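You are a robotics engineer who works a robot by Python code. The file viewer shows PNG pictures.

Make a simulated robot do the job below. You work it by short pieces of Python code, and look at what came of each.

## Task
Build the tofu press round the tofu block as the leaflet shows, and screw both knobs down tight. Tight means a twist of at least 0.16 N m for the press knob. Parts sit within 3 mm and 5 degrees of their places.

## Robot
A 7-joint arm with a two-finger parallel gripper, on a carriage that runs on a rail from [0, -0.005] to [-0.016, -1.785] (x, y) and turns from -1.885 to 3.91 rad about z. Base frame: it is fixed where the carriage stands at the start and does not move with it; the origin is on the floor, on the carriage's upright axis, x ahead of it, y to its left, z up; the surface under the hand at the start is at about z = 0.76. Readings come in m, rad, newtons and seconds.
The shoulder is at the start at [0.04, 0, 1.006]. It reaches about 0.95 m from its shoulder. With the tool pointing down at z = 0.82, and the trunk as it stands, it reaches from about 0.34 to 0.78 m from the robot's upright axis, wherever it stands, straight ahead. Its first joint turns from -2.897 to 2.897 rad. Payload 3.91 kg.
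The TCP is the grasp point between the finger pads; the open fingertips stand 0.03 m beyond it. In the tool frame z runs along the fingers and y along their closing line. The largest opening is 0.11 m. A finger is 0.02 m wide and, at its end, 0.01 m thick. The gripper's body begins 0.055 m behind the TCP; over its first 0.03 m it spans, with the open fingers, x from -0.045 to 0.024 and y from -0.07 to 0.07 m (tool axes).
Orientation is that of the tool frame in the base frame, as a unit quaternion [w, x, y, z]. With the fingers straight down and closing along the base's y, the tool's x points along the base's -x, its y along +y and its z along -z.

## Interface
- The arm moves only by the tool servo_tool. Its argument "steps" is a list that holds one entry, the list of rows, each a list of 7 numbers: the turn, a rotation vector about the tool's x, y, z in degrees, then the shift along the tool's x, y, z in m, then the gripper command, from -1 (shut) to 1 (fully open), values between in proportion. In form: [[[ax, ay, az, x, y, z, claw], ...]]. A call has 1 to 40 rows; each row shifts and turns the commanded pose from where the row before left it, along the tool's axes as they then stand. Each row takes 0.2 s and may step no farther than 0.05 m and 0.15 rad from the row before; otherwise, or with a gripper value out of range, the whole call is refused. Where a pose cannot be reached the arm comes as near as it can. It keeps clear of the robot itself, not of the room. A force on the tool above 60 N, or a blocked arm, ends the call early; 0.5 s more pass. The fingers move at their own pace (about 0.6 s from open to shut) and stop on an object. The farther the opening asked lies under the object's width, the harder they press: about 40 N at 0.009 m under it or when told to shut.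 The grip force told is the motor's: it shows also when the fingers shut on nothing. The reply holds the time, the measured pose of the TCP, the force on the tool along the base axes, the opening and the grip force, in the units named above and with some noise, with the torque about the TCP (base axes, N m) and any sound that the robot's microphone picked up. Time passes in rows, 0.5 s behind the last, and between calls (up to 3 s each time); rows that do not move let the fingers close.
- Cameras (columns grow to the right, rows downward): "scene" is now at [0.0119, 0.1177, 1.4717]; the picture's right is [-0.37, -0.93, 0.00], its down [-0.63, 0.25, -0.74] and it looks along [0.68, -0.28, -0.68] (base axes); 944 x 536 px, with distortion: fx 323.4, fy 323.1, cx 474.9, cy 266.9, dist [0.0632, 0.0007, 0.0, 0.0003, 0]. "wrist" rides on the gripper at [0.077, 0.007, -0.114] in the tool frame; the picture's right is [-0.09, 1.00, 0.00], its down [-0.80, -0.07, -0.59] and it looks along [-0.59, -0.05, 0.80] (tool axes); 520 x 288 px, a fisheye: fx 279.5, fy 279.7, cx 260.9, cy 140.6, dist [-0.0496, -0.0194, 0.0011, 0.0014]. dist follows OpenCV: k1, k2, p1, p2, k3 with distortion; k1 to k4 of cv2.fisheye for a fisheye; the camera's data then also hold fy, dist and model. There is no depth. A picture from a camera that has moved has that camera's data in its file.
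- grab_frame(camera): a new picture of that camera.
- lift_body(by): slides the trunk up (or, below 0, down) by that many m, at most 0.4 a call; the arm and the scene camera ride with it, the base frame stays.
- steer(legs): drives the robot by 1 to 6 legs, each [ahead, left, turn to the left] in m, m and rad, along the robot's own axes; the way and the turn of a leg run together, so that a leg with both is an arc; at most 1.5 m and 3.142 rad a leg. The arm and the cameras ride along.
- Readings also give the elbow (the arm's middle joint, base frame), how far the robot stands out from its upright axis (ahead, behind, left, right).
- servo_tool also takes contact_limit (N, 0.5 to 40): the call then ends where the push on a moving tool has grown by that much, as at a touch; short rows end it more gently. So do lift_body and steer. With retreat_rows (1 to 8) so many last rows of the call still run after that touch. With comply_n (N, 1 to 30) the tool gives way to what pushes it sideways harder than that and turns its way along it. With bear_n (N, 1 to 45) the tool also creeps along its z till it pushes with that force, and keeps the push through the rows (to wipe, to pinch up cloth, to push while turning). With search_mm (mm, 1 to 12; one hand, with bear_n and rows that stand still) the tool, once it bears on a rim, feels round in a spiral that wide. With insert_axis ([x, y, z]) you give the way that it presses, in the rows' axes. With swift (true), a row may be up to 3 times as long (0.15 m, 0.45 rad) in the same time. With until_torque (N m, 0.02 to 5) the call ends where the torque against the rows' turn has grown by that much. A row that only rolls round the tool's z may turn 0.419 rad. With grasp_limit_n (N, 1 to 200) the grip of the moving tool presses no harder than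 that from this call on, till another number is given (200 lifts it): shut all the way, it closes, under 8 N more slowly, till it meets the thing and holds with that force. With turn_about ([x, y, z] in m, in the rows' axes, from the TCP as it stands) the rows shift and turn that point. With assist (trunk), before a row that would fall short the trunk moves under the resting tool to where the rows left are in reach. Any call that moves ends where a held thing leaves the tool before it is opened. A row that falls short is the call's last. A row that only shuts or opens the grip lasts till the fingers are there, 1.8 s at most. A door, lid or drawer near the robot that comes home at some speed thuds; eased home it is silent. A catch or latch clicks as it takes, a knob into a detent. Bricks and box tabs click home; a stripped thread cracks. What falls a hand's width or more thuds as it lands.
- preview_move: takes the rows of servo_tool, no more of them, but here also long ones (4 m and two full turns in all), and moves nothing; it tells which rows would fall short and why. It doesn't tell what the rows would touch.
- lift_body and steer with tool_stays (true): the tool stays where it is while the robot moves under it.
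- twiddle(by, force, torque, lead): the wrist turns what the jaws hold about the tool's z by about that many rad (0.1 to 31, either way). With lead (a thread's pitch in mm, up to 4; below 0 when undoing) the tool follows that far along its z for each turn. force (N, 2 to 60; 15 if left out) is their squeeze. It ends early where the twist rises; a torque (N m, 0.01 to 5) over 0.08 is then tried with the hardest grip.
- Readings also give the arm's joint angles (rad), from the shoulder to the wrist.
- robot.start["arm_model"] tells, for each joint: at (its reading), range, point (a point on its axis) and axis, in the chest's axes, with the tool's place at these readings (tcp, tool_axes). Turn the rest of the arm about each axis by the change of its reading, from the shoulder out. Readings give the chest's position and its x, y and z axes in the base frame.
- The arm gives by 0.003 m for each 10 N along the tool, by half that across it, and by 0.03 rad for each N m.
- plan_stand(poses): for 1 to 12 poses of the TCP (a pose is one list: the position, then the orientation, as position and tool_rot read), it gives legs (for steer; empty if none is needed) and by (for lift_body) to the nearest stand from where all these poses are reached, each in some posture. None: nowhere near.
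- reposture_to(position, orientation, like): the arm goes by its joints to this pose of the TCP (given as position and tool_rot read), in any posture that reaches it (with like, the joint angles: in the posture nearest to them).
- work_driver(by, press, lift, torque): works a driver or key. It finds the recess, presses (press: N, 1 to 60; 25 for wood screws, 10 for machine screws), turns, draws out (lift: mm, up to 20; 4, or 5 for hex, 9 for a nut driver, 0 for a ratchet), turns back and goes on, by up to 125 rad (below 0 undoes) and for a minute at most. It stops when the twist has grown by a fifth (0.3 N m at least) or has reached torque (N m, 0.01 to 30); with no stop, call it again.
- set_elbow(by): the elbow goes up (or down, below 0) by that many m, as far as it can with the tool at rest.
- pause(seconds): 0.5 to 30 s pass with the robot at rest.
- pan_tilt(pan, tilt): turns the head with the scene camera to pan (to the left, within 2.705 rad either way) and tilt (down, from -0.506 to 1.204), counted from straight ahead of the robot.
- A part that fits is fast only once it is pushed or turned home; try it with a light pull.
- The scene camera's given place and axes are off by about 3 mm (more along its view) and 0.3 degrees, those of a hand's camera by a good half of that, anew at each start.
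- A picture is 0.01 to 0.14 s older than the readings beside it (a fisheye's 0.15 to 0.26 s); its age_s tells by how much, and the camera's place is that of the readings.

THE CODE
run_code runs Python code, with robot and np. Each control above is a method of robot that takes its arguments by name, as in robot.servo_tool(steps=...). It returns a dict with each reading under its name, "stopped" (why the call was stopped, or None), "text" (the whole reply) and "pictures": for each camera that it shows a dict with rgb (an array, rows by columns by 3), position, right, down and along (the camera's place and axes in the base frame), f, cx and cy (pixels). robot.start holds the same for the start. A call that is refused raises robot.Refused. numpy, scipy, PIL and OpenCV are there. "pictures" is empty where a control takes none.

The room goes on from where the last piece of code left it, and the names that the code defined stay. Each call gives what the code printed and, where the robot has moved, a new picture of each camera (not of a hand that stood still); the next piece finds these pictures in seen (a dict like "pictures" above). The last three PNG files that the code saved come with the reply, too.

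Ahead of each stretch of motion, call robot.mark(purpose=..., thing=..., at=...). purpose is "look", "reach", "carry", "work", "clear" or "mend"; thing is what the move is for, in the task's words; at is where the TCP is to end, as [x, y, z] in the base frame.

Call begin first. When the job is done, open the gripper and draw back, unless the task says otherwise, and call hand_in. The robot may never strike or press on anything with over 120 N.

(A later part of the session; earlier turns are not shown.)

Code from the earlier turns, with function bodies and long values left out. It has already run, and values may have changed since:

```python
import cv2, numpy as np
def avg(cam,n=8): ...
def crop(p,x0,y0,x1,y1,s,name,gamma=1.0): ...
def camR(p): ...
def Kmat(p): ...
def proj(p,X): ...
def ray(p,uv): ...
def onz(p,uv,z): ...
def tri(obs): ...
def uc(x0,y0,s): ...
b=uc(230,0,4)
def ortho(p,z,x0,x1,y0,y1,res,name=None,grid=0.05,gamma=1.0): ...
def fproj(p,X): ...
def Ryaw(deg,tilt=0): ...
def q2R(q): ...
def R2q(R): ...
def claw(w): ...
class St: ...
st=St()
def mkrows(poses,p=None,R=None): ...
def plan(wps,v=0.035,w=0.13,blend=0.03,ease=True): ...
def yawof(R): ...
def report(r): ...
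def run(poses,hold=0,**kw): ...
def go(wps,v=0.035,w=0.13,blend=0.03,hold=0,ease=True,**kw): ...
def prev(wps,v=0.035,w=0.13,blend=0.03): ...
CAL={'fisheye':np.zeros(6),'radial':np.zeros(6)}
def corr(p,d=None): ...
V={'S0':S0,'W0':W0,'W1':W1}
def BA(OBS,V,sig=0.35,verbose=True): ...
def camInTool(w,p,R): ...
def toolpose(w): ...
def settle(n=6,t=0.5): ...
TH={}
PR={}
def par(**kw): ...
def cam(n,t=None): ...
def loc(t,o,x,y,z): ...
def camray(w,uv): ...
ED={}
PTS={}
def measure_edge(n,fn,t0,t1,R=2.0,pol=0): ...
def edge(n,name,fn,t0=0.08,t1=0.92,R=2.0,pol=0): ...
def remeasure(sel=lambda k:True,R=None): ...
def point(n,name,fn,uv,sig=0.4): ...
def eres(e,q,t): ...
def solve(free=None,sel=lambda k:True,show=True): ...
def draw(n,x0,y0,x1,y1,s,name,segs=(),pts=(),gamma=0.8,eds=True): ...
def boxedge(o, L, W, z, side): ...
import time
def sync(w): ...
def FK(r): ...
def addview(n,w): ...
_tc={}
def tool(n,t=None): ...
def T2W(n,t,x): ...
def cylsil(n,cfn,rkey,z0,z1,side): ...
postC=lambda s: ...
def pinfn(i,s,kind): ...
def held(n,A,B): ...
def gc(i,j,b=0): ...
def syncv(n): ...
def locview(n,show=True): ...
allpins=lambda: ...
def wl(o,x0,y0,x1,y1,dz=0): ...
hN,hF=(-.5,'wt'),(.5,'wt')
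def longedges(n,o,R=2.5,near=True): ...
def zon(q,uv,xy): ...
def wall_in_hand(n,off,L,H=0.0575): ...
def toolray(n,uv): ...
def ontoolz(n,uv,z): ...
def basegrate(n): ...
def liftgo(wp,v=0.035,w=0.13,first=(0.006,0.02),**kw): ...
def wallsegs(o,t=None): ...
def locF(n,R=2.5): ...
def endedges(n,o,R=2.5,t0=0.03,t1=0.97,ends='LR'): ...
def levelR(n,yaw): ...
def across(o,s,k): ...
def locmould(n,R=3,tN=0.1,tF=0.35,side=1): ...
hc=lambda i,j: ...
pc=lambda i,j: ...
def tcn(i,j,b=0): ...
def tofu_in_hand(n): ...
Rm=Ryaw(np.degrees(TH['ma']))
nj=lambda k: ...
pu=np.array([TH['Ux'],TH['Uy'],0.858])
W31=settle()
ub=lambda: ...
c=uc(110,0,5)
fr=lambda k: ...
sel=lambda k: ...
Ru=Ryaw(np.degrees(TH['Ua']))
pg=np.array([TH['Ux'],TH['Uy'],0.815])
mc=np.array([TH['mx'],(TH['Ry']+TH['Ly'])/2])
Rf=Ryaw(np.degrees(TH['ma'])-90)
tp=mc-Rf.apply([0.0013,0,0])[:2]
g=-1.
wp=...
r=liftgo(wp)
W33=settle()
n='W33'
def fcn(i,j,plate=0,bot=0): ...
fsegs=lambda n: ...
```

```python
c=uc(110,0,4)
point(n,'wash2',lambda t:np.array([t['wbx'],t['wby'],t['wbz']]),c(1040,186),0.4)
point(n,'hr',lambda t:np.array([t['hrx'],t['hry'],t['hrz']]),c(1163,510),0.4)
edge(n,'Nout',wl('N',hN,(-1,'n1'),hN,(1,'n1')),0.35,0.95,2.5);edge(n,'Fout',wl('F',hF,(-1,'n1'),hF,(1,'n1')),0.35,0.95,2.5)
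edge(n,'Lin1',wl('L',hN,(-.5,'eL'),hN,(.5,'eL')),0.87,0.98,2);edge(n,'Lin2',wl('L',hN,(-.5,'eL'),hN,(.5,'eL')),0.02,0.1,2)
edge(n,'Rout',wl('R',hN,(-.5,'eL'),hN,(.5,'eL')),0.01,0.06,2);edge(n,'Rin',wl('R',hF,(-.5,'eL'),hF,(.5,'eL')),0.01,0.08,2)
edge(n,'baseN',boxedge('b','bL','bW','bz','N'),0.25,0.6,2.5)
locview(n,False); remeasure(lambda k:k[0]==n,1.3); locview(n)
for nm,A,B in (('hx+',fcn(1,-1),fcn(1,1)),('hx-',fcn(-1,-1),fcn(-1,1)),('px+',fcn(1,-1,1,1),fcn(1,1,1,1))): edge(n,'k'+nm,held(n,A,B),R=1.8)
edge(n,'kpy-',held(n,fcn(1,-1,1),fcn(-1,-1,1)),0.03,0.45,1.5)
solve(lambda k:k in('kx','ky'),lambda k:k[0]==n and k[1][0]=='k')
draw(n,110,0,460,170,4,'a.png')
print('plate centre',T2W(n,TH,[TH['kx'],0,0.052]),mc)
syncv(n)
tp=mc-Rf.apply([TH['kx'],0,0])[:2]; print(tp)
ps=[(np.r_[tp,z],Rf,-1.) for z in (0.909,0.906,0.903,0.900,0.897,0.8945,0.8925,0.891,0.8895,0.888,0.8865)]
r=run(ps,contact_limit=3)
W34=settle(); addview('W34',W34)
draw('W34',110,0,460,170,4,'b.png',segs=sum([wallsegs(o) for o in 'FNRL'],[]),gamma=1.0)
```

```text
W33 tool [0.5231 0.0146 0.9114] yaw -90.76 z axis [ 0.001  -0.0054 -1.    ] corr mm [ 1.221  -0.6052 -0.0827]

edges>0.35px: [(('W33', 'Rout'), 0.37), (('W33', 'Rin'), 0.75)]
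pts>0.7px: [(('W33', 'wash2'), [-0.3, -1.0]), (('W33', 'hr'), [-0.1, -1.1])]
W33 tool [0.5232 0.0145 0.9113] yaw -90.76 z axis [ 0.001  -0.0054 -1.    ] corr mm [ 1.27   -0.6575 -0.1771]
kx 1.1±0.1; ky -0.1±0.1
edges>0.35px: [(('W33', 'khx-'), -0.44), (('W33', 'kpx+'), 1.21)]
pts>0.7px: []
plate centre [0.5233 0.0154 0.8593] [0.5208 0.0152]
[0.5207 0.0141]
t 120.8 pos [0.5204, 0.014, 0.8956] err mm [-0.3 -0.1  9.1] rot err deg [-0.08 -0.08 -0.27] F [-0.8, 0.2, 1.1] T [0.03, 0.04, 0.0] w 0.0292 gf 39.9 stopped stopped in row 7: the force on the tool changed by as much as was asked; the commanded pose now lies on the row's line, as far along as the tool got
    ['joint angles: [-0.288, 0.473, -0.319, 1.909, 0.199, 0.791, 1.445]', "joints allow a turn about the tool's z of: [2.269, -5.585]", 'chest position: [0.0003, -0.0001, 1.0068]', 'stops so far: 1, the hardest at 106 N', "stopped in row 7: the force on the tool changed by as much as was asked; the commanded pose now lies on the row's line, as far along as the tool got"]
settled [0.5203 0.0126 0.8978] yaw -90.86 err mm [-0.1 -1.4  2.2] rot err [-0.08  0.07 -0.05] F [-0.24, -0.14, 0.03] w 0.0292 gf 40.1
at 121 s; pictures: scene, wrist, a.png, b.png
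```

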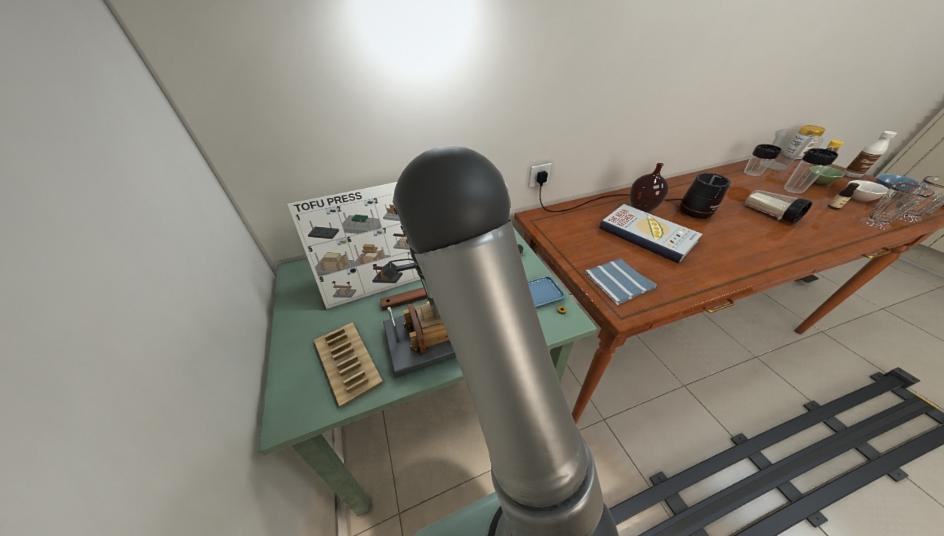

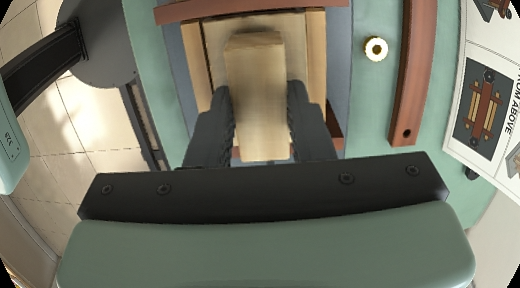

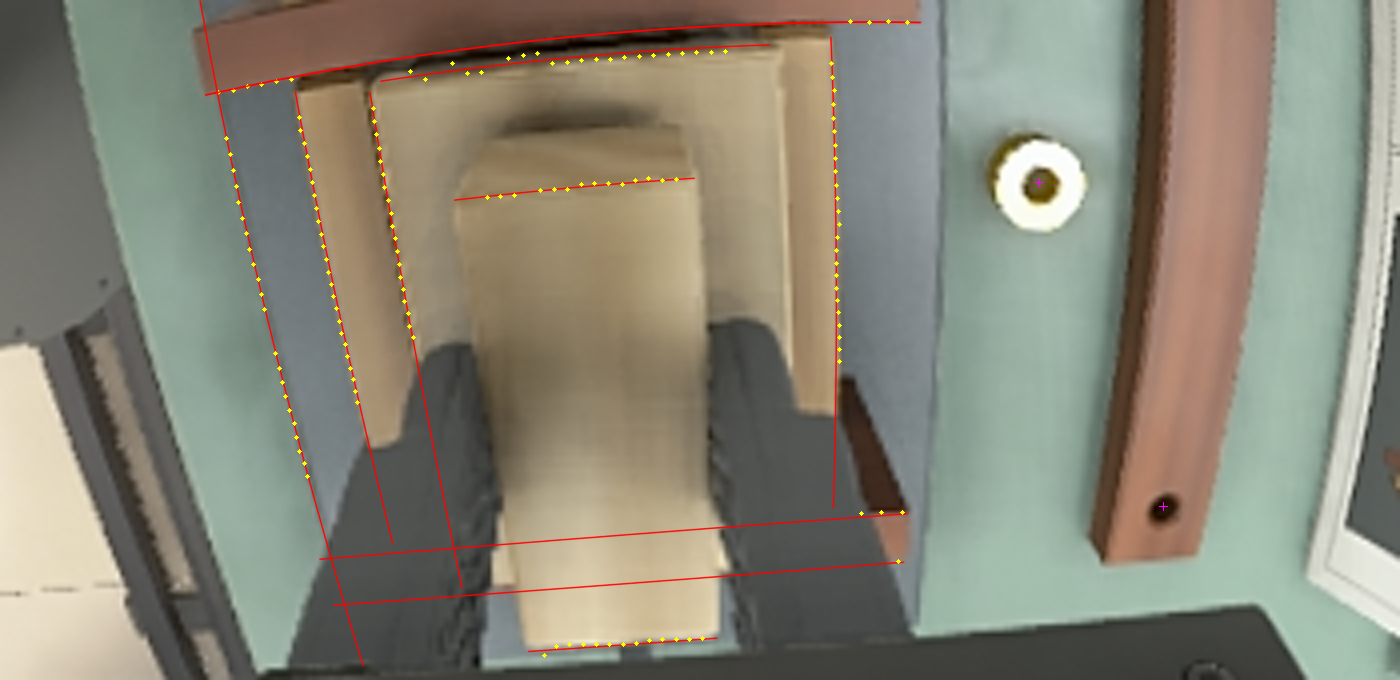

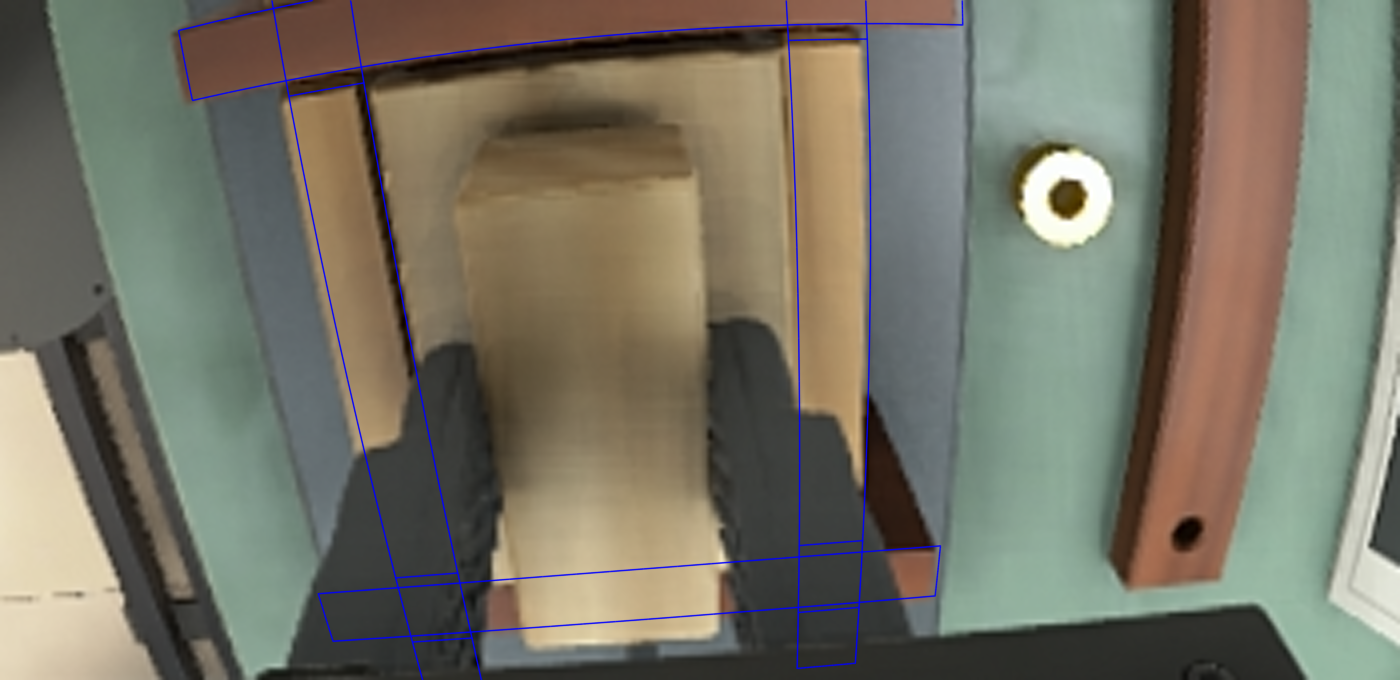

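```python
n='W34'
def locrim(n,R=2.5):
    edge(n,'Nout',wl('N',hN,(-1,'n1'),hN,(1,'n1')),0.35,0.95,R);edge(n,'Fout',wl('F',hF,(-1,'n1'),hF,(1,'n1')),0.35,0.95,R)
    edge(n,'Lin1',wl('L',hN,(-.5,'eL'),hN,(.5,'eL')),0.87,0.98,R);edge(n,'Lin2',wl('L',hN,(-.5,'eL'),hN,(.5,'eL')),0.02,0.1,R)
    edge(n,'Rout',wl('R',hN,(-.5,'eL'),hN,(.5,'eL')),0.01,0.06,R);edge(n,'Rin',wl('R',hF,(-.5,'eL'),hF,(.5,'eL')),0.01,0.08,R)
    edge(n,'baseN',boxedge('b','bL','bW','bz','N'),0.25,0.6,R)
point(n,'wash2',lambda t:np.array([t['wbx'],t['wby'],t['wbz']]),c(1067,199),0.4)
point(n,'hr',lambda t:np.array([t['hrx'],t['hry'],t['hrz']]),c(1187,534),0.4)
locrim(n); locview(n,False); remeasure(lambda k:k[0]==n,1.3); locview(n)
print('plate foot',T2W(n,TH,[TH['kx'],0,0.0542]))
# the bar
par(Ex=0.680,Ey=0.0133,Ea=(-0.003,0.05),EL=0.031,EW=0.243,Ez=0.778,hD=(0.1045,0.001))
for v,l in (('S0',[('F',.08,.92),('N',.08,.92),('L',.2,.8),('R',.2,.8)]),('W11',[('F',.08,.75),('N',.08,.75)]),('W15',[('F',.04,.7),('N',.04,.7),('R',.3,.9)]),('W16',[('F',.04,.7),('N',.04,.7),('R',.15,.85)]),
   ('W33',[('F',.04,.7),('N',.04,.7),('R',.15,.85)]),('W34',[('F',.04,.7),('N',.04,.7),('R',.15,.85)]),('W31',[('F',.03,.55),('N',.03,.6),('R',.15,.85)]),('W32',[('F',.03,.4),('N',.03,.4),('R',.15,.85)]),
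   ('W19',[('N',.6,.97),('L',.1,.6)]),('W23',[('N',.03,.35),('R',.1,.6),('L',.1,.6)]),('W0',[('F',.4,.95),('N',.4,.95),('L',.2,.8)]),('W3',[('R',.15,.85)]),('W2',[('R',.15,.85)])):
    for s_,t0,t1 in l: edge(v,'E'+s_,boxedge('E','EL','EW','Ez',s_),t0,t1,R=2.5 if v not in('S0','W0') else 1.5)
hole=lambda s:(lambda t:loc(t,'E',0,s*t['hD'],t['Ez']))
c32=uc(360,0,6); point('W32','Ehole',hole(-1),c32(513,491),0.4)
fr=lambda k:k[0]=='E' or k=='hD' or k.split('_')[0] in('W31','W32') and '_' in k
sel=lambda k:k[1][0]=='E' or k[0]=='W31'
solve(fr,sel,False); remeasure(lambda k:k[1][0]=='E',1.3); solve(fr,sel)
draw('W34',360,0,460,170,6,'a.png',pts=[hole(-1)(TH)]);draw('W19',290,110,420,170,9,'b.png',pts=[hole(1)(TH)]); draw('W31',360,0,520,120,7,'c.png',pts=[hole(-1)(TH)])
```

```text
W34 tool [0.5214 0.0129 0.8971] yaw -90.80 z axis [ 0.0005 -0.0024 -1.    ] corr mm [ 1.0948  0.323  -0.6957]

edges>0.35px: []
pts>0.7px: [(('W34', 'wash2'), [-0.2, -1.0]), (('W34', 'hr'), [0.3, -1.1])]
W34 tool [0.5214 0.0129 0.8971] yaw -90.81 z axis [ 0.0006 -0.0024 -1.    ] corr mm [ 1.1176  0.3062 -0.7263]
plate foot [0.5214 0.0139 0.8429]
Ex 680.4±0.2; Ey 14.0±0.1; Ea -12.6±1.6; EL 32.6±0.2; EW 247.2±0.4; Ez 777.2±0.3; hD 105.4±0.7
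edges>0.35px: [(('W31', 'UhN'), -0.61), (('W31', 'PpN'), 0.44), (('W11', 'EF'), 0.46), (('W11', 'EN'), -0.36), (('W16', 'EF'), -0.37), (('W16', 'EN'), -0.76), (('W33', 'EF'), 0.48), (('W33', 'ER'), 0.61), (('W31', 'ER'), -1.32), (('W32', 'EN'), 0.63), (('W19', 'EN'), -0.49), (('W23', 'EN'), -0.49), (('W3', 'ER'), -0.84)]
pts>0.7px: []
at 121 s; pictures: a.png, b.png, c.png
```

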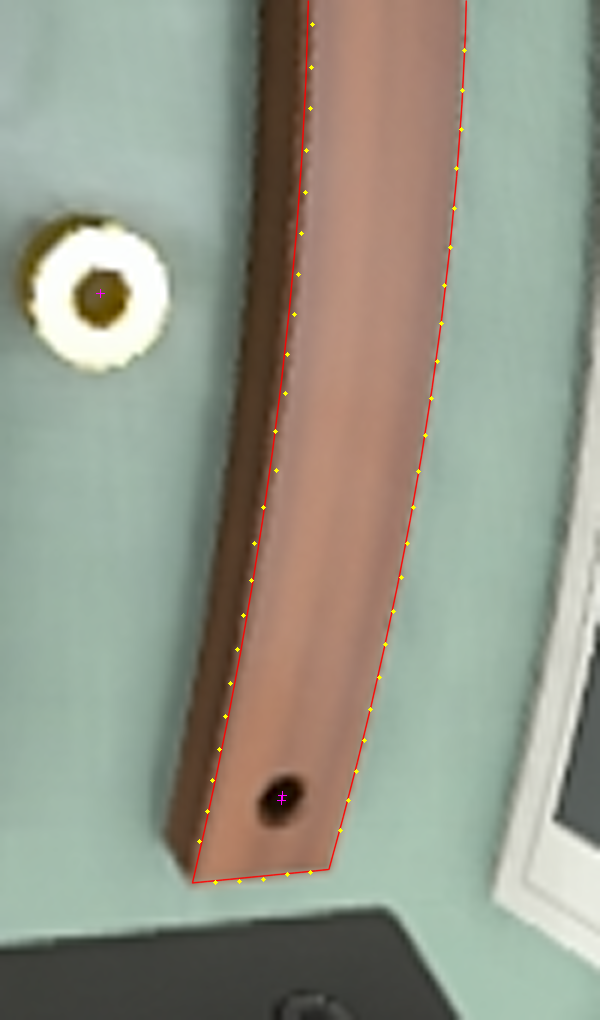

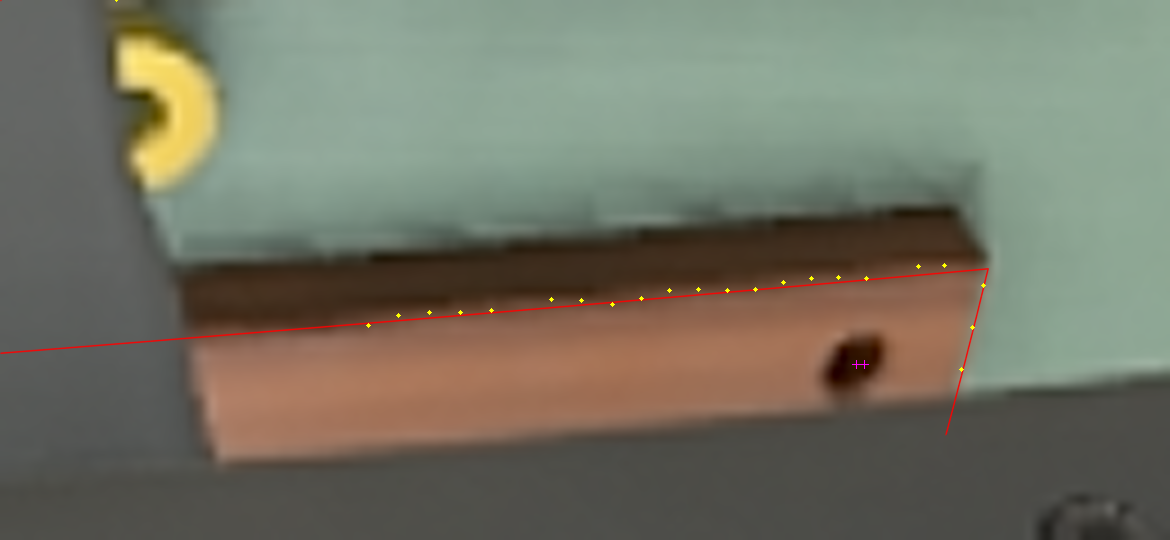

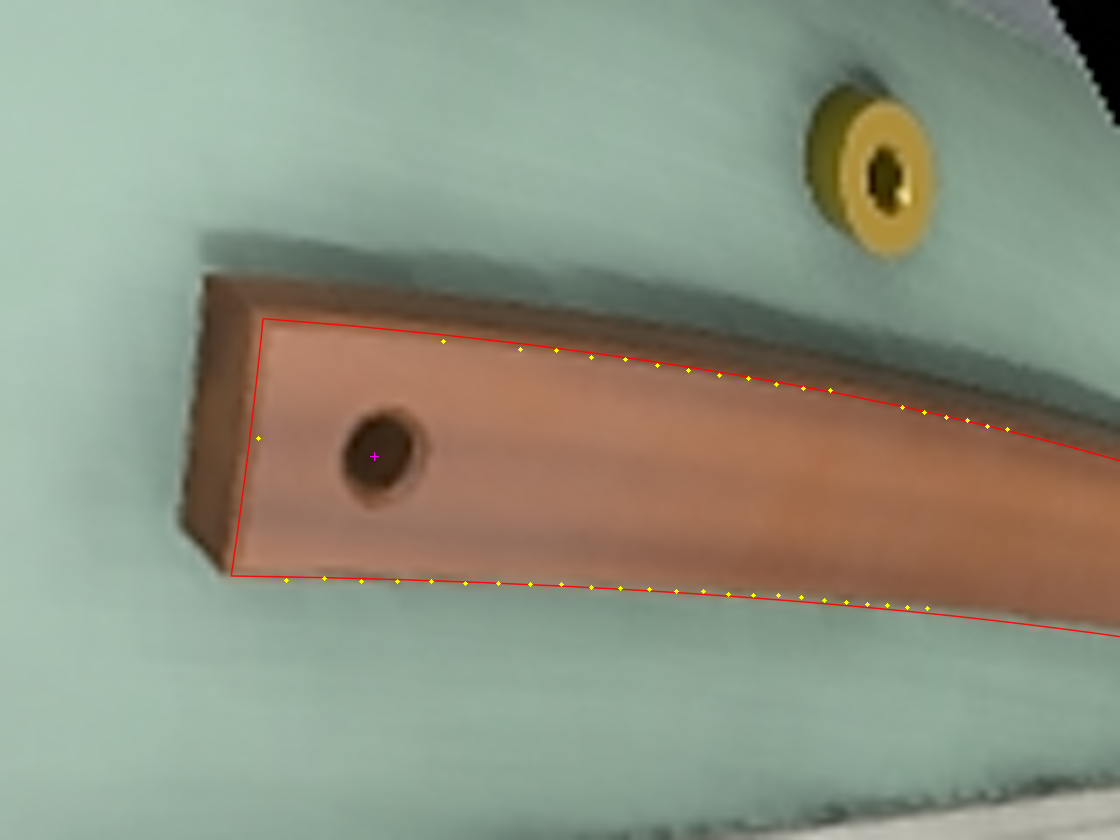

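```python
for u,v in ((l(128,365) if False else uc(280,165,7)(128,365),b(1138,866)),(uc(280,165,7)(328,1008),b(1066,505)),(uc(280,165,7)(212,588),b(1122,750))): print(tri([(cam('S0'),u),(cam('W0'),v)]))
syncv('W34'); g=claw(0.043)
robot.mark(purpose='clear',thing='follower',at=[0.521,0.013,0.935])
r=run([(st.p.copy(),st.R,g)])
Rb_=Ryaw(np.degrees(TH['Ea'])-90); pb=np.array([TH['Ex'],TH['Ey'],0.838])
robot.mark(purpose='reach',thing='press bar',at=[pb[0],pb[1],0.796])
wp=[(np.r_[st.p[:2],0.94],Rf,g),([0.60,0.014,0.945],Rf,g),([0.672,0.014,0.90],Rb_,g),(pb+[0,0,0.025],Rb_,g),(pb,Rb_,g)]
prev(wp); r=go(wp,v=0.03)
W35=settle(); addview('W35',W35); n='W35'
eb=lambda:[boxedge('E','EL','EW','Ez',s_)(TH) for s_ in 'FNLR']
draw(n,30,0,420,170,4,'a.png',segs=eb()+sum([wallsegs(o) for o in 'FRL'],[]),pts=[hole(-1)(TH),[TH['wbx'],TH['wby'],TH['wbz']]],gamma=1.0)
```

```text
(array([0.8557, 0.2771, 0.9927]), [array([-0. , -0.2]), array([-0. , -0.2])])
(array([0.7264, 0.2815, 0.7668]), [array([-0.1, -0.3]), array([-0.1, -0.3])])
(array([0.8121, 0.2738, 0.9207]), [array([-0.3, -1.1]), array([-0.1, -1.1])])
t 121.9 pos [0.5203, 0.014, 0.8956] err mm [-1.1  1.1 -1.5] rot err deg [ 0.06 -0.05  0.48] F [0.2, -0.1, 0.4] T [-0.02, 0.0, 0.03] w 0.0429 gf 0.0 stopped None
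    ['mean force: [0.14, -0.28, 0.24]', 'joint angles: [-0.286, 0.473, -0.316, 1.909, 0.197, 0.791, 1.438]', "joints allow a turn about the tool's z of: [2.269, -5.585]", 'chest position: [0.0003, -0.0001, 1.0068]', 'stops so far: 1, the hardest at 106 N']
every row is in reach
t 124.5 pos [0.6794, 0.0139, 0.8364] err mm [-1.  -0.1 -1.6] rot err deg [-0.08 -0.08  0.4 ] F [0.4, -0.7, -0.6] T [0.0, -0.02, -0.01] w 0.0429 gf 0.0 stopped None
    ['joint angles: [-0.183, 0.916, -0.278, 1.267, 0.26, 0.991, 1.443]', "joints allow a turn about the tool's z of: [1.92, -5.061]", 'chest position: [0.0003, -0.0001, 1.0069]', 'stops so far: 1, the hardest at 106 N']
settled [0.6798 0.0129 0.8393] yaw -90.26 err mm [-0.7 -1.1  1.3] rot err [-0.25 -0.    0.46] F [-0.03, 0.17, 0.14] w 0.0429 gf 0.1
at 125 s; pictures: scene, wrist, a.png
```

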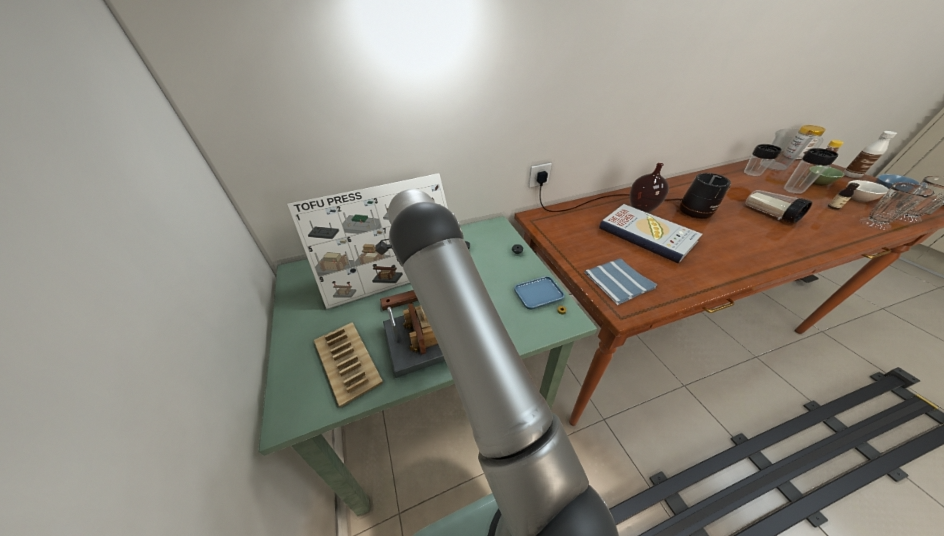

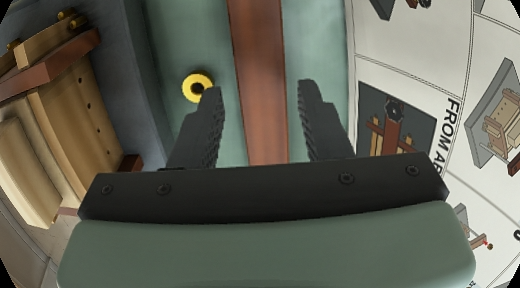

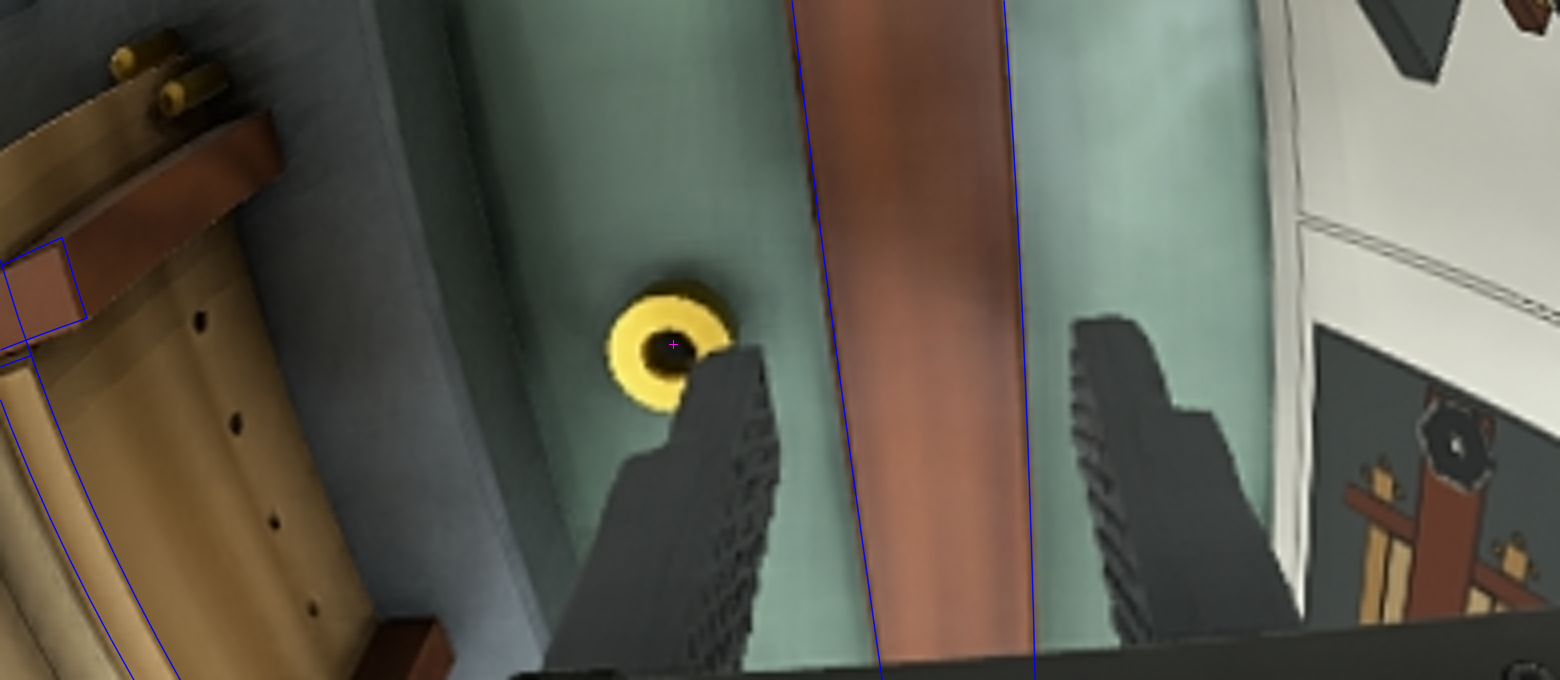

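```python
from scipy.sparse import lil_matrix
CI={}
def circle(n,name,fn,angs=None,R=2.0,pol=0,ang0=0.0):
    angs=np.arange(0,360,15) if angs is None else angs
    q=cam(n); C,r_=fn(TH); out=[]
    for a_ in np.radians(angs)+ang0:
        u=np.array([np.cos(a_),np.sin(a_),0]); tg=np.array([-u[1],u[0],0])*r_*0.01
        m=measure_pt(n,q,C+u*r_,tg,R,pol)
        if m is not None: out.append(m)
    uv=np.array(out); CI[(n,name)]=dict(fn=fn,angs=angs,R=R,pol=pol,ang0=ang0,uv=uv,rays=camray(V[n],uv) if len(uv) else np.zeros((0,3)))
def measure_pt(n,q,X,tg,R,pol):
    u=fproj(q,X)[0]; tt=fproj(q,X+tg)[0]-u; tt/=np.linalg.norm(tt); nn=np.array([-tt[1],tt[0]]); im=V[n]['rgb'].astype(np.float32)
    if not(2<u[0]<im.shape[1]-3 and 2<u[1]<im.shape[0]-3): return None
    ss=np.arange(-R-0.5,R+0.51,0.1); g=u+ss[:,None,None]*nn+np.linspace(-.7,.7,3)[None,:,None]*tt
    pr=cv2.remap(im,g[...,0].astype(np.float32),g[...,1].astype(np.float32),cv2.INTER_CUBIC).mean(1)
    d=pr[10:]-pr[:-10]; m=np.linalg.norm(d,axis=1); i=int(m.argmax())
    if not(0<i<len(m)-1 and m[i]>5): return None
    lo=hi=i
    while lo>0 and m[lo-1]>0.6*m[i]: lo-=1
    while hi<len(m)-1 and m[hi+1]>0.6*m[i]: hi+=1
    wt=m[lo:hi+1]-0.6*m[i]; return u+nn*(ss[5:-5][lo:hi+1]@wt/wt.sum())
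def cres(e,q,t):
    C,r_=e['fn'](t); d=e['rays']@camR(q); s=(C[2]-q['position'][2])/d[:,2]; P_=q['position']+d*s[:,None]
    return (np.linalg.norm(P_[:,:2]-C[:2],axis=1)-r_)*q['f']/s
def recircle(sel,R=None):
    for k in list(CI):
        if sel(k): e=CI[k]; circle(k[0],k[1],e['fn'],e['angs'],R or e['R'],e['pol'],e['ang0'])
class Trk(dict):
    def __getitem__(s,k): s.used.add(k); return dict.__getitem__(s,k)
rob=lambda rr:np.sign(rr)*np.sqrt(2*(np.sqrt(1+rr*rr)-1))
def solve(free=None,sel=lambda k:True,show=True,it=8):
    free=list(TH) if free is None else [k for k in TH if free(k)]
    terms=[]
    for k,e in ED.items():
        if sel(k) and len(e['uv']): terms.append((k,e,lambda e,q,t:eres(e,q,t)/0.3,np.sqrt(min(1,2.5/len(e['uv'])))))
    for k,e in CI.items():
        if sel(k) and len(e['uv']): terms.append((k,e,lambda e,q,t:cres(e,q,t)/0.3,np.sqrt(min(1,5/len(e['uv'])))))
    for k,e in PTS.items():
        if sel(k): terms.append((k,e,lambda e,q,t:(fproj(q,e['fn'](t))[0]-e['uv'])/e['sig'],1.))
    idx={k:i for i,k in enumerate(free)}; vs={k[0] for k,_,_,_ in terms}; cdep={}
    for n in vs: t=Trk(TH); t.used=set(); cam(n,t); cdep[n]=t.used
    deps=[]
    for k,e,f,w in terms: t=Trk(TH); t.used=set(); _tc.clear(); e['fn'](t); deps.append([p for p in (t.used|cdep[k[0]]) if p in idx])
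    mu=np.array([PR[k][0] for k in free]); sg=np.array([PR[k][1] for k in free]); h=1e-6
    for _ in range(it):
        x=np.array([TH[k] for k in free]); H=np.diag(1/sg**2); gr=(x-mu)/sg**2
        qs={n:cam(n) for n in vs}; qd={}
        for n in vs:
            for p in cdep[n]:
                if p in idx: TH[p]+=h; qd[n,p]=cam(n); TH[p]-=h
        for (k,e,f,w),dp in zip(terms,deps):
            if not dp: continue
            r0=f(e,qs[k[0]],TH); J=[]
            for p in dp: TH[p]+=h; J.append((f(e,qd.get((k[0],p),qs[k[0]]),TH)-r0)/h); TH[p]-=h
            J=np.array(J); wt=w*w/np.sqrt(1+r0*r0); ii=[idx[p] for p in dp]
            H[np.ix_(ii,ii)]+=(J*wt)@J.T; gr[ii]+=J@(wt*r0)
        dx=-np.linalg.solve(H,gr); TH.update(zip(free,x+dx))
        if np.abs(dx).max()<2e-5: break
    sd=np.sqrt(np.diag(np.linalg.inv(H)))
    for i in range(6): CAL['fisheye'][i]=TH['cw%d'%i];CAL['radial'][i]=TH['cs%d'%i]
    if show:
        print('; '.join('%s %.1f±%.1f'%(k,TH[k]*1e3,d*1e3) for k,d in zip(free,sd) if '_' not in k and d<0.015))
        bad=[]
        for k,e,f,w in terms:
            r0=f(e,cam(k[0]),TH); v=np.median(r0)*0.3 if 'rays' in e else np.abs(r0).max()*e['sig']
            if abs(v)>(0.6 if 'rays' in e else 1.0): bad.append((k[0],k[1],round(float(v),1)))
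        print('off:',bad)
def csegs(C,r_,N=24):
    a_=np.linspace(0,2*np.pi,N+1); P_=np.array(C)+np.c_[np.cos(a_),np.sin(a_),0*a_]*r_; return list(zip(P_[:-1],P_[1:]))
c=uc(30,0,4); n='W35'
point(n,'pin0',pinfn(1,1,'e'),c(123,63),0.8);point(n,'pin1',pinfn(1,1,'o'),c(172,99),0.8)
point(n,'wash2',lambda t:np.array([t['wbx'],t['wby'],t['wbz']]),c(669,353),0.5)
edge(n,'Lin',wl('L',hN,(-.5,'eL'),hN,(.5,'eL')),0.01,0.07,2.5);edge(n,'Lout',wl('L',hF,(-.5,'eL'),hF,(.5,'eL')),0.01,0.07,2.5); edge(n,'Lend',wl('L',hN,(-.5,'eL'),hF,(-.5,'eL')),0.2,0.8,2.5)
edge(n,'EF',boxedge('E','EL','EW','Ez','F'),0.2,0.7,2.5);edge(n,'EN',boxedge('E','EL','EW','Ez','N'),0.2,0.7,2.5)
locview(n,False)
par(wR=0.012); wb=lambda t:(np.array([t['wbx'],t['wby'],t['wbz']]),t['wR'])
for v in ('W11','W12','W15','W16','W33','W34','W1','W31'): circle(v,'wb',wb,R=2)
circle('W35','wb',wb,np.arange(60,290,15),R=2.5)
for k in [k for k in PTS if k[1]=='wash2' and k[0] not in('S0','W0')]: PTS.pop(k)
PR['hD']=(0.1045,0.0003); PR['tz']=(0.761,0.002)
t0=time.time(); solve(show=False,it=3); recircle(lambda k:True,1.3); solve(it=5); print(time.time()-t0)
print(tool('W35'))
draw('W35',30,0,420,170,4,'a.png',segs=csegs(*wb(TH)))
```

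```text
W35 tool [0.68   0.0134 0.8382] yaw -90.26 z axis [ 0.0002 -0.0039 -1.    ] corr mm [ 0.285   0.4401 -1.14  ]
cw0 0.2±0.2; cs0 -0.7±1.6; cw1 0.9±0.3; cs1 -2.8±1.6; cw2 1.1±0.4; cs2 -8.4±0.9; cw3 1.4±0.7; cs3 -0.5±1.7; cw4 -1.6±0.7; cs4 -0.5±1.7; cw5 -2.8±0.7; cs5 2.2±1.2; tz 763.5±0.6; bx 520.7±0.2; by 15.5±0.2; ba -10.0±0.9; bL 158.5±0.3; bW 258.0±0.3; bz 790.3±0.5; pL 61.3±0.3; pW 93.3±0.3; postD 104.7±0.2; postz 918.7±0.5; pinx 36.9±0.1; pinw 9.5±0.1; piny 68.8±0.1; pine 78.4±0.2; pinz 805.6±0.5; gx 489.4±0.3; gy -168.1±0.3; ga 56.3±3.4; gL 88.6±0.2; gW 57.4±0.1; gz 774.5±0.6; wax 473.0±0.9; way -334.6±0.7; waz 768.8±2.2; wbx 632.1±0.2; wby 6.6±0.2; wbz 768.8±0.5; klx 837.5±3.1; kly -176.8±0.8; klz 784.3±2.7; krx 756.3±1.3; kry -339.6±0.9; krz 780.6±1.6; hlx 680.3±1.4; hly 117.7±1.0; hlz 778.4±1.7; hrx 679.0±0.5; hry -90.7±0.4; hrz 776.9±0.7; fw 10.0±0.2; fz 30.2±0.4; hx 520.7±0.2; hy 15.7±0.2; ha 1559.7±2.5; postr 3.9±0.0; postr2 4.0±1.0; ix -0.2±0.3; iy -0.1±0.2; ia 1.2±3.0; iz 23.7±0.5; gt 13.1±0.5; wt 11.8±0.0; lL 149.1±0.3; eL 115.6±0.3; n1 44.8±0.1; n2 60.6±0.2; Cx 461.9±0.3; Cy 230.6±0.3; Ca 222.5±2.0; Cz 829.2±0.6; Ax 510.8±0.3; Ay 241.1±0.3; Aa 222.0±2.3; Az 829.1±0.5; Dx 559.1±0.3; Dy 252.4±0.3; Da 223.6±2.2; Dz 829.0±0.6; Bx 607.7±0.3; By 262.7±0.3; Ba 221.7±3.0; Bz 829.0±0.6; hz 801.0±0.5; Fx 556.8±0.2; Fy 15.0±0.2; Fa -9.5±2.3; Fz 851.6±0.5; Nx 483.3±0.2; Ny 15.9±0.2; Na -9.7±1.6; Nz 851.3±0.5; Rx 519.6±0.3; Ry -37.5±0.4; Ra 1567.0±3.6; Rz 851.1±0.8; Lx 519.1±0.7; Ly 69.0±0.2; La 1562.1±1.6; Lz 850.2±0.6; Tx 649.3±0.4; Ty -321.2±0.3; Ta -353.4±3.8; TL 54.9±0.2; TW 86.5±0.3; Tz 799.2±0.7; Ux 681.5±0.4; Uy -220.9±0.3; Ua 3.0±2.2; UL 70.9±0.2; UW 28.7±0.2; Uz 800.8±0.6; PL 89.3±0.4; PW 58.0±0.3; Pz 771.7±0.7; jx -0.1±0.3; jy -0.1±0.1; ja 1.7±3.0; jz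 20.8±0.6; Qx 520.8±0.4; Qy 15.9±0.2; Qa -14.8±5.9; Qz 839.7±0.8; kx 1.4±0.3; ky -0.2±0.3; ka 1.1±5.2; kz 14.7±0.6; Ex 680.2±0.3; Ey 14.3±0.2; Ea -12.4±1.6; EL 32.8±0.1; EW 247.8±0.4; Ez 777.0±0.5; hD 104.6±0.3; wR 12.1±0.1
off: [('S0', 'baseN', 0.7), ('W10', 'An1L', -0.7), ('W11', 'baseF', -1.8), ('W25', 'UhL', -0.8), ('W27', 'jtop+', -0.7), ('W28', 'jtop+', 0.7), ('W28', 'NsN', -0.9), ('W31', 'ER', -1.0), ('W32', 'EN', 0.7), ('W35', 'Lout', 1.5), ('W35', 'EN', -1.0), ('W0', 'postLb', 1.3), ('W0', 'pocket FR', 1.3), ('W1', 'fing1', 2.0), ('W1', 'fing3', 1.4), ('W6', 'CNL', 1.3), ('W6', 'BFR', 1.8), ('W6', 'An1-1', 1.1), ('W6', 'An21', 1.3), ('W6', 'Bn1-1', 1.3), ('W12', 'pNL', 1.5), ('W1', 'Ulid topNR', 1.1), ('W26', 'U3', 1.0), ('W27', 'U0', 2.2)]
3.8994057178497314
(array([0.6796, 0.014 , 0.8386]), array([[ 0.0047,  1.    , -0.    ],
       [ 1.    , -0.0047, -0.0037],
       [-0.0037,  0.    , -1.    ]]))
at 125 s; pictures: a.png
```

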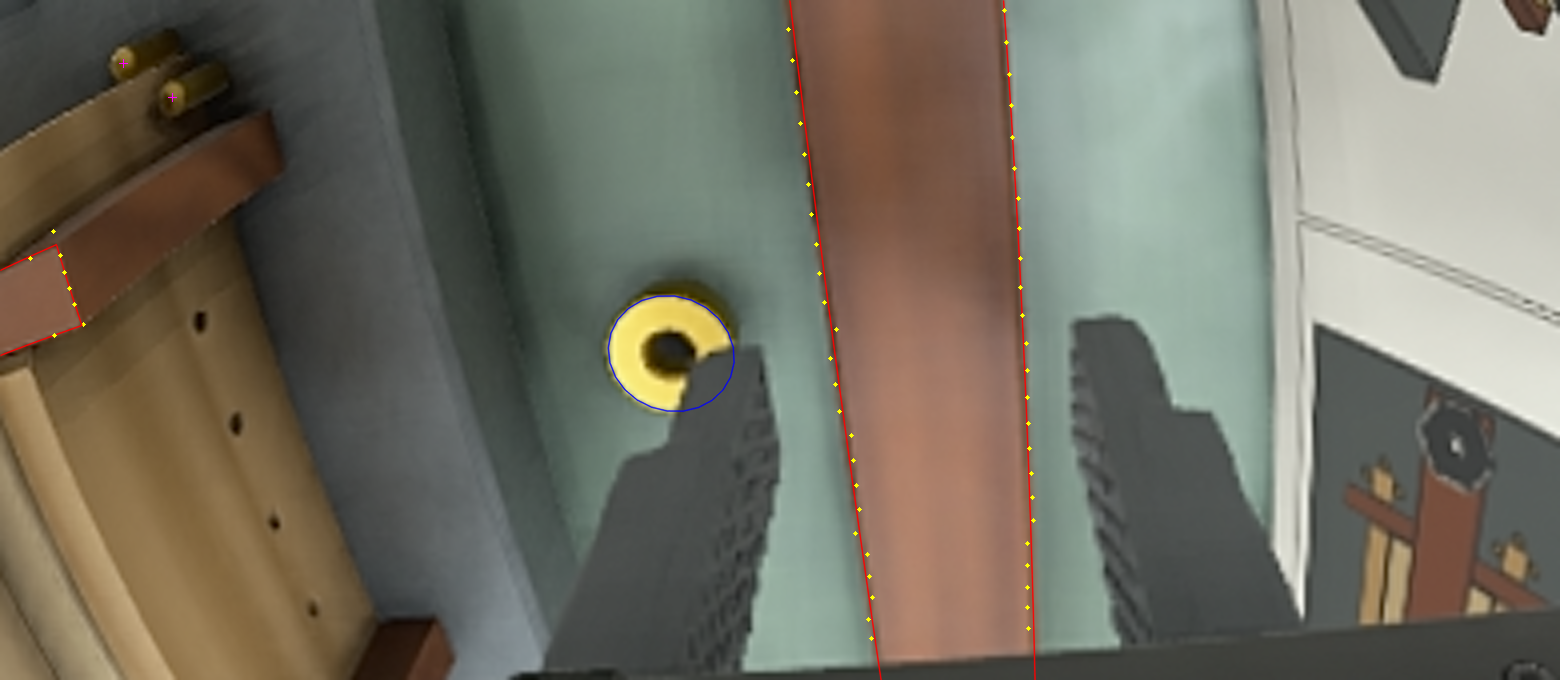

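```python
syncv('W35')
Rb_=Ryaw(np.degrees(TH['Ea'])-90); pg=np.array([TH['Ex'],TH['Ey'],0.7965])
r=go([(pg+[0,0,0.022],Rb_,st.g),(pg,Rb_,st.g)],v=0.012,contact_limit=5)
if not r['stopped']:
    r=run([(pg,Rb_,-1.0)])
    W36=settle(); addview('W36',W36); n='W36'
    draw(n,0,0,390,170,4,'a.png',segs=eb()+csegs(*wb(TH))+sum([wallsegs(o) for o in 'FRL'],[]),pts=allpins(),gamma=0.9)
```

```text
t 127.1 pos [0.6799, 0.0148, 0.7962] err mm [-0.3  0.5 -0.3] rot err deg [ 0.4  -0.25 -0.1 ] F [0.1, -0.7, -0.1] T [0.01, 0.05, 0.0] w 0.0429 gf 0.1 stopped None
    ['joint angles: [-0.173, 0.979, -0.262, 1.274, 0.281, 0.922, 1.436]', "joints allow a turn about the tool's z of: [1.92, -5.061]", 'chest position: [0.0003, -0.0001, 1.0069]', 'stops so far: 1, the hardest at 106 N']
t 127.7 pos [0.6799, 0.0148, 0.7963] err mm [-0.3  0.5 -0.2] rot err deg [ 0.32 -0.16 -0.1 ] F [-0.1, -0.1, 0.8] T [-0.07, 0.0, 0.04] w 0.0334 gf 39.9 stopped None
    ['mean force: [0.48, 0.07, -0.09]', 'joint angles: [-0.173, 0.979, -0.262, 1.274, 0.281, 0.922, 1.436]', "joints allow a turn about the tool's z of: [1.92, -5.061]", 'chest position: [0.0003, -0.0001, 1.0068]', 'stops so far: 1, the hardest at 106 N']
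settled [0.681  0.0145 0.7964] yaw -90.78 err mm [ 0.9  0.3 -0.1] rot err [ 0.42 -0.15 -0.07] F [0.06, 0.09, 0.18] w 0.0334 gf 39.8
at 128 s; pictures: scene, wrist, a.png
```

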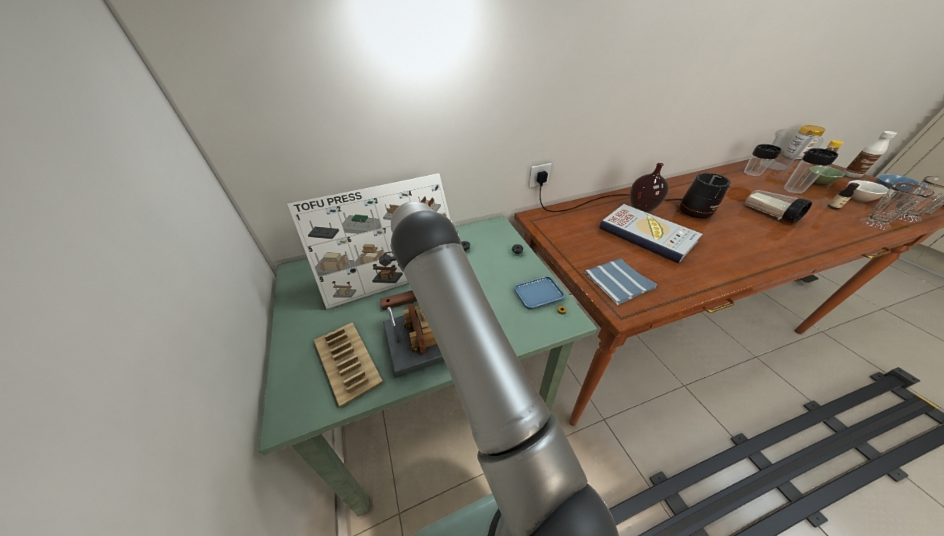

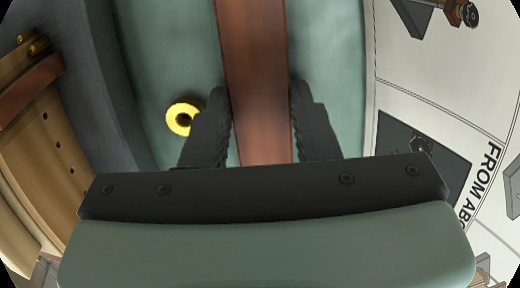

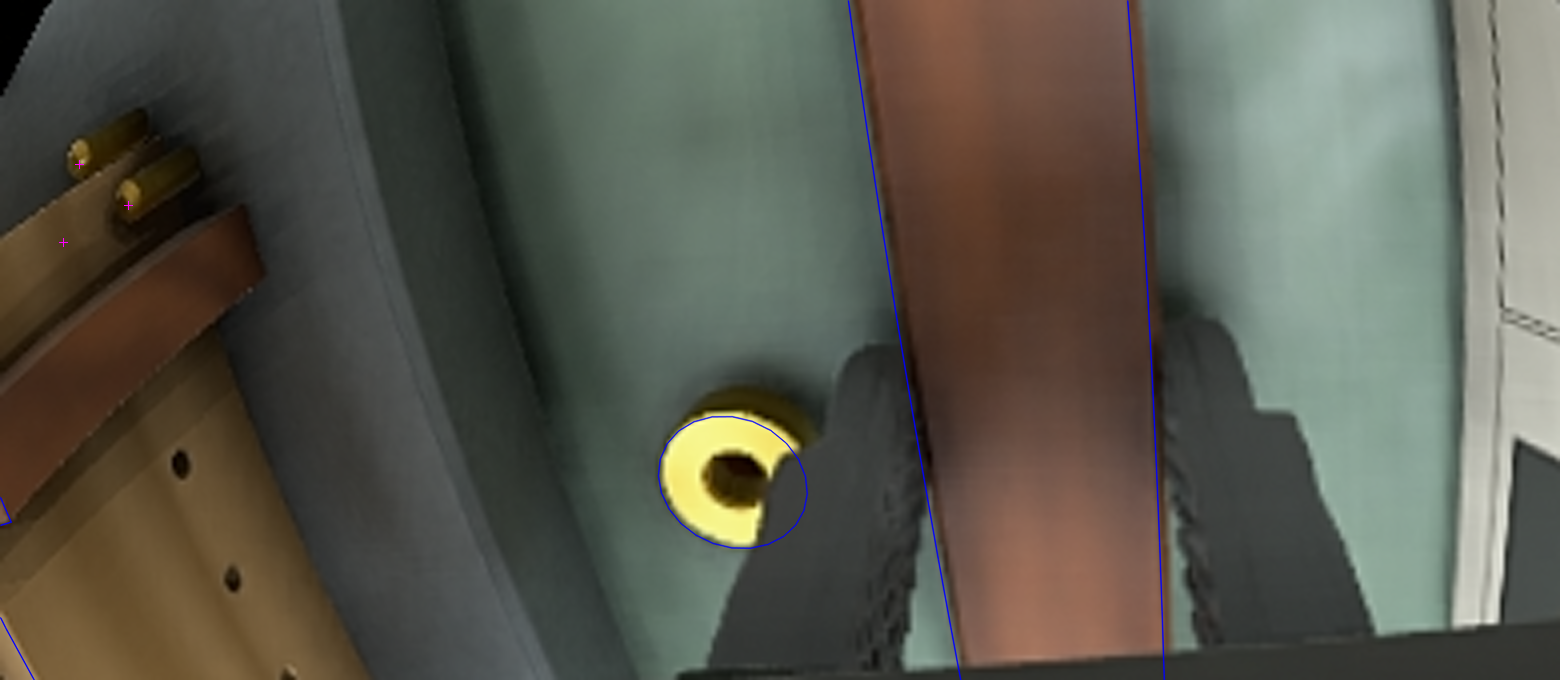

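```python
c=uc(0,0,4)
point(n,'pin0',pinfn(1,1,'e'),c(79,159),0.8);point(n,'pin1',pinfn(1,1,'o'),c(128,200),0.8)
circle(n,'wb',wb,np.arange(45,280,15),R=2.5); locview(n,False); recircle(lambda k:k[0]==n,1.3); locview(n)
p,M=tool(n); offE=M.T@(np.array([TH['Ex'],TH['Ey'],TH['Ez']])-p); print('in hand',offE)
syncv(n)
Rq=levelR(n,np.degrees(TH['ba'])-90); bc=np.array([TH['bx'],TH['by'],0])
tp=bc-Rq.apply([offE[0],0,offE[2]]); tp[2]=0.964; print(tp)
robot.mark(purpose='carry',thing='press bar',at=[tp[0],tp[1],0.919])
g=-1.
wp=[([0.675,0.0145,0.90],Rq,g),([0.62,0.015,0.985],Rq,g),([tp[0]+0.01,tp[1],0.995],Rq,g),(tp+[0,0,0.015],Rq,g),(tp,Rq,g)]
r=liftgo(wp,v=0.028)
W37=settle(); addview('W37',W37); n='W37'
par(Vx=0.5212,Vy=0.0142,Va=(np.pi/2-0.013,0.02),Vz=0.8826)
vb=lambda:[boxedge('V','UL','UW','Vz',s_)(TH) for s_ in 'FNLR']
draw(n,70,0,460,170,4,'a.png',segs=eb()[:0]+csegs(*wb(TH))+sum([wallsegs(o) for o in 'NFRL'],[]),pts=allpins()+[postC(-1)(TH)],gamma=0.9)
S37=avg('scene',8); crop(S37,365,255,465,355,10,'b.png',0.8)
```

```text
W36 tool [0.6802 0.014  0.7965] yaw -90.79 z axis [ 0.0024  0.007  -1.    ] corr mm [-0.8464 -0.5051  0.1249]

off: []
W36 tool [0.6802 0.014  0.7965] yaw -90.79 z axis [ 0.0024  0.007  -1.    ] corr mm [-0.8487 -0.5008  0.1281]
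in hand [ 0.0001 -0.0001  0.0196]
[0.5207 0.0152 0.964 ]
t 131.6 pos [0.5199, 0.0166, 0.964] err mm [-0.8  1.4  0. ] rot err deg [ 0.   -0.24 -0.24] F [-0.2, 0.3, -0.6] T [0.0, -0.02, -0.01] w 0.0334 gf 39.6 stopped None
    ['joint angles: [-0.312, 0.368, -0.342, 1.85, 0.157, 0.946, 1.484]', "joints allow a turn about the tool's z of: [2.269, -5.585]", 'chest position: [0.0002, -0.0001, 1.0069]', 'stops so far: 1, the hardest at 106 N']
settled [0.5194 0.016  0.9654] yaw -90.77 err mm [-1.3  0.7  1.4] rot err [-0.12 -0.13 -0.2 ] F [0.24, -0.18, -1.03] w 0.0334 gf 40.1
at 132 s; pictures: scene, wrist, a.png, b.png
```

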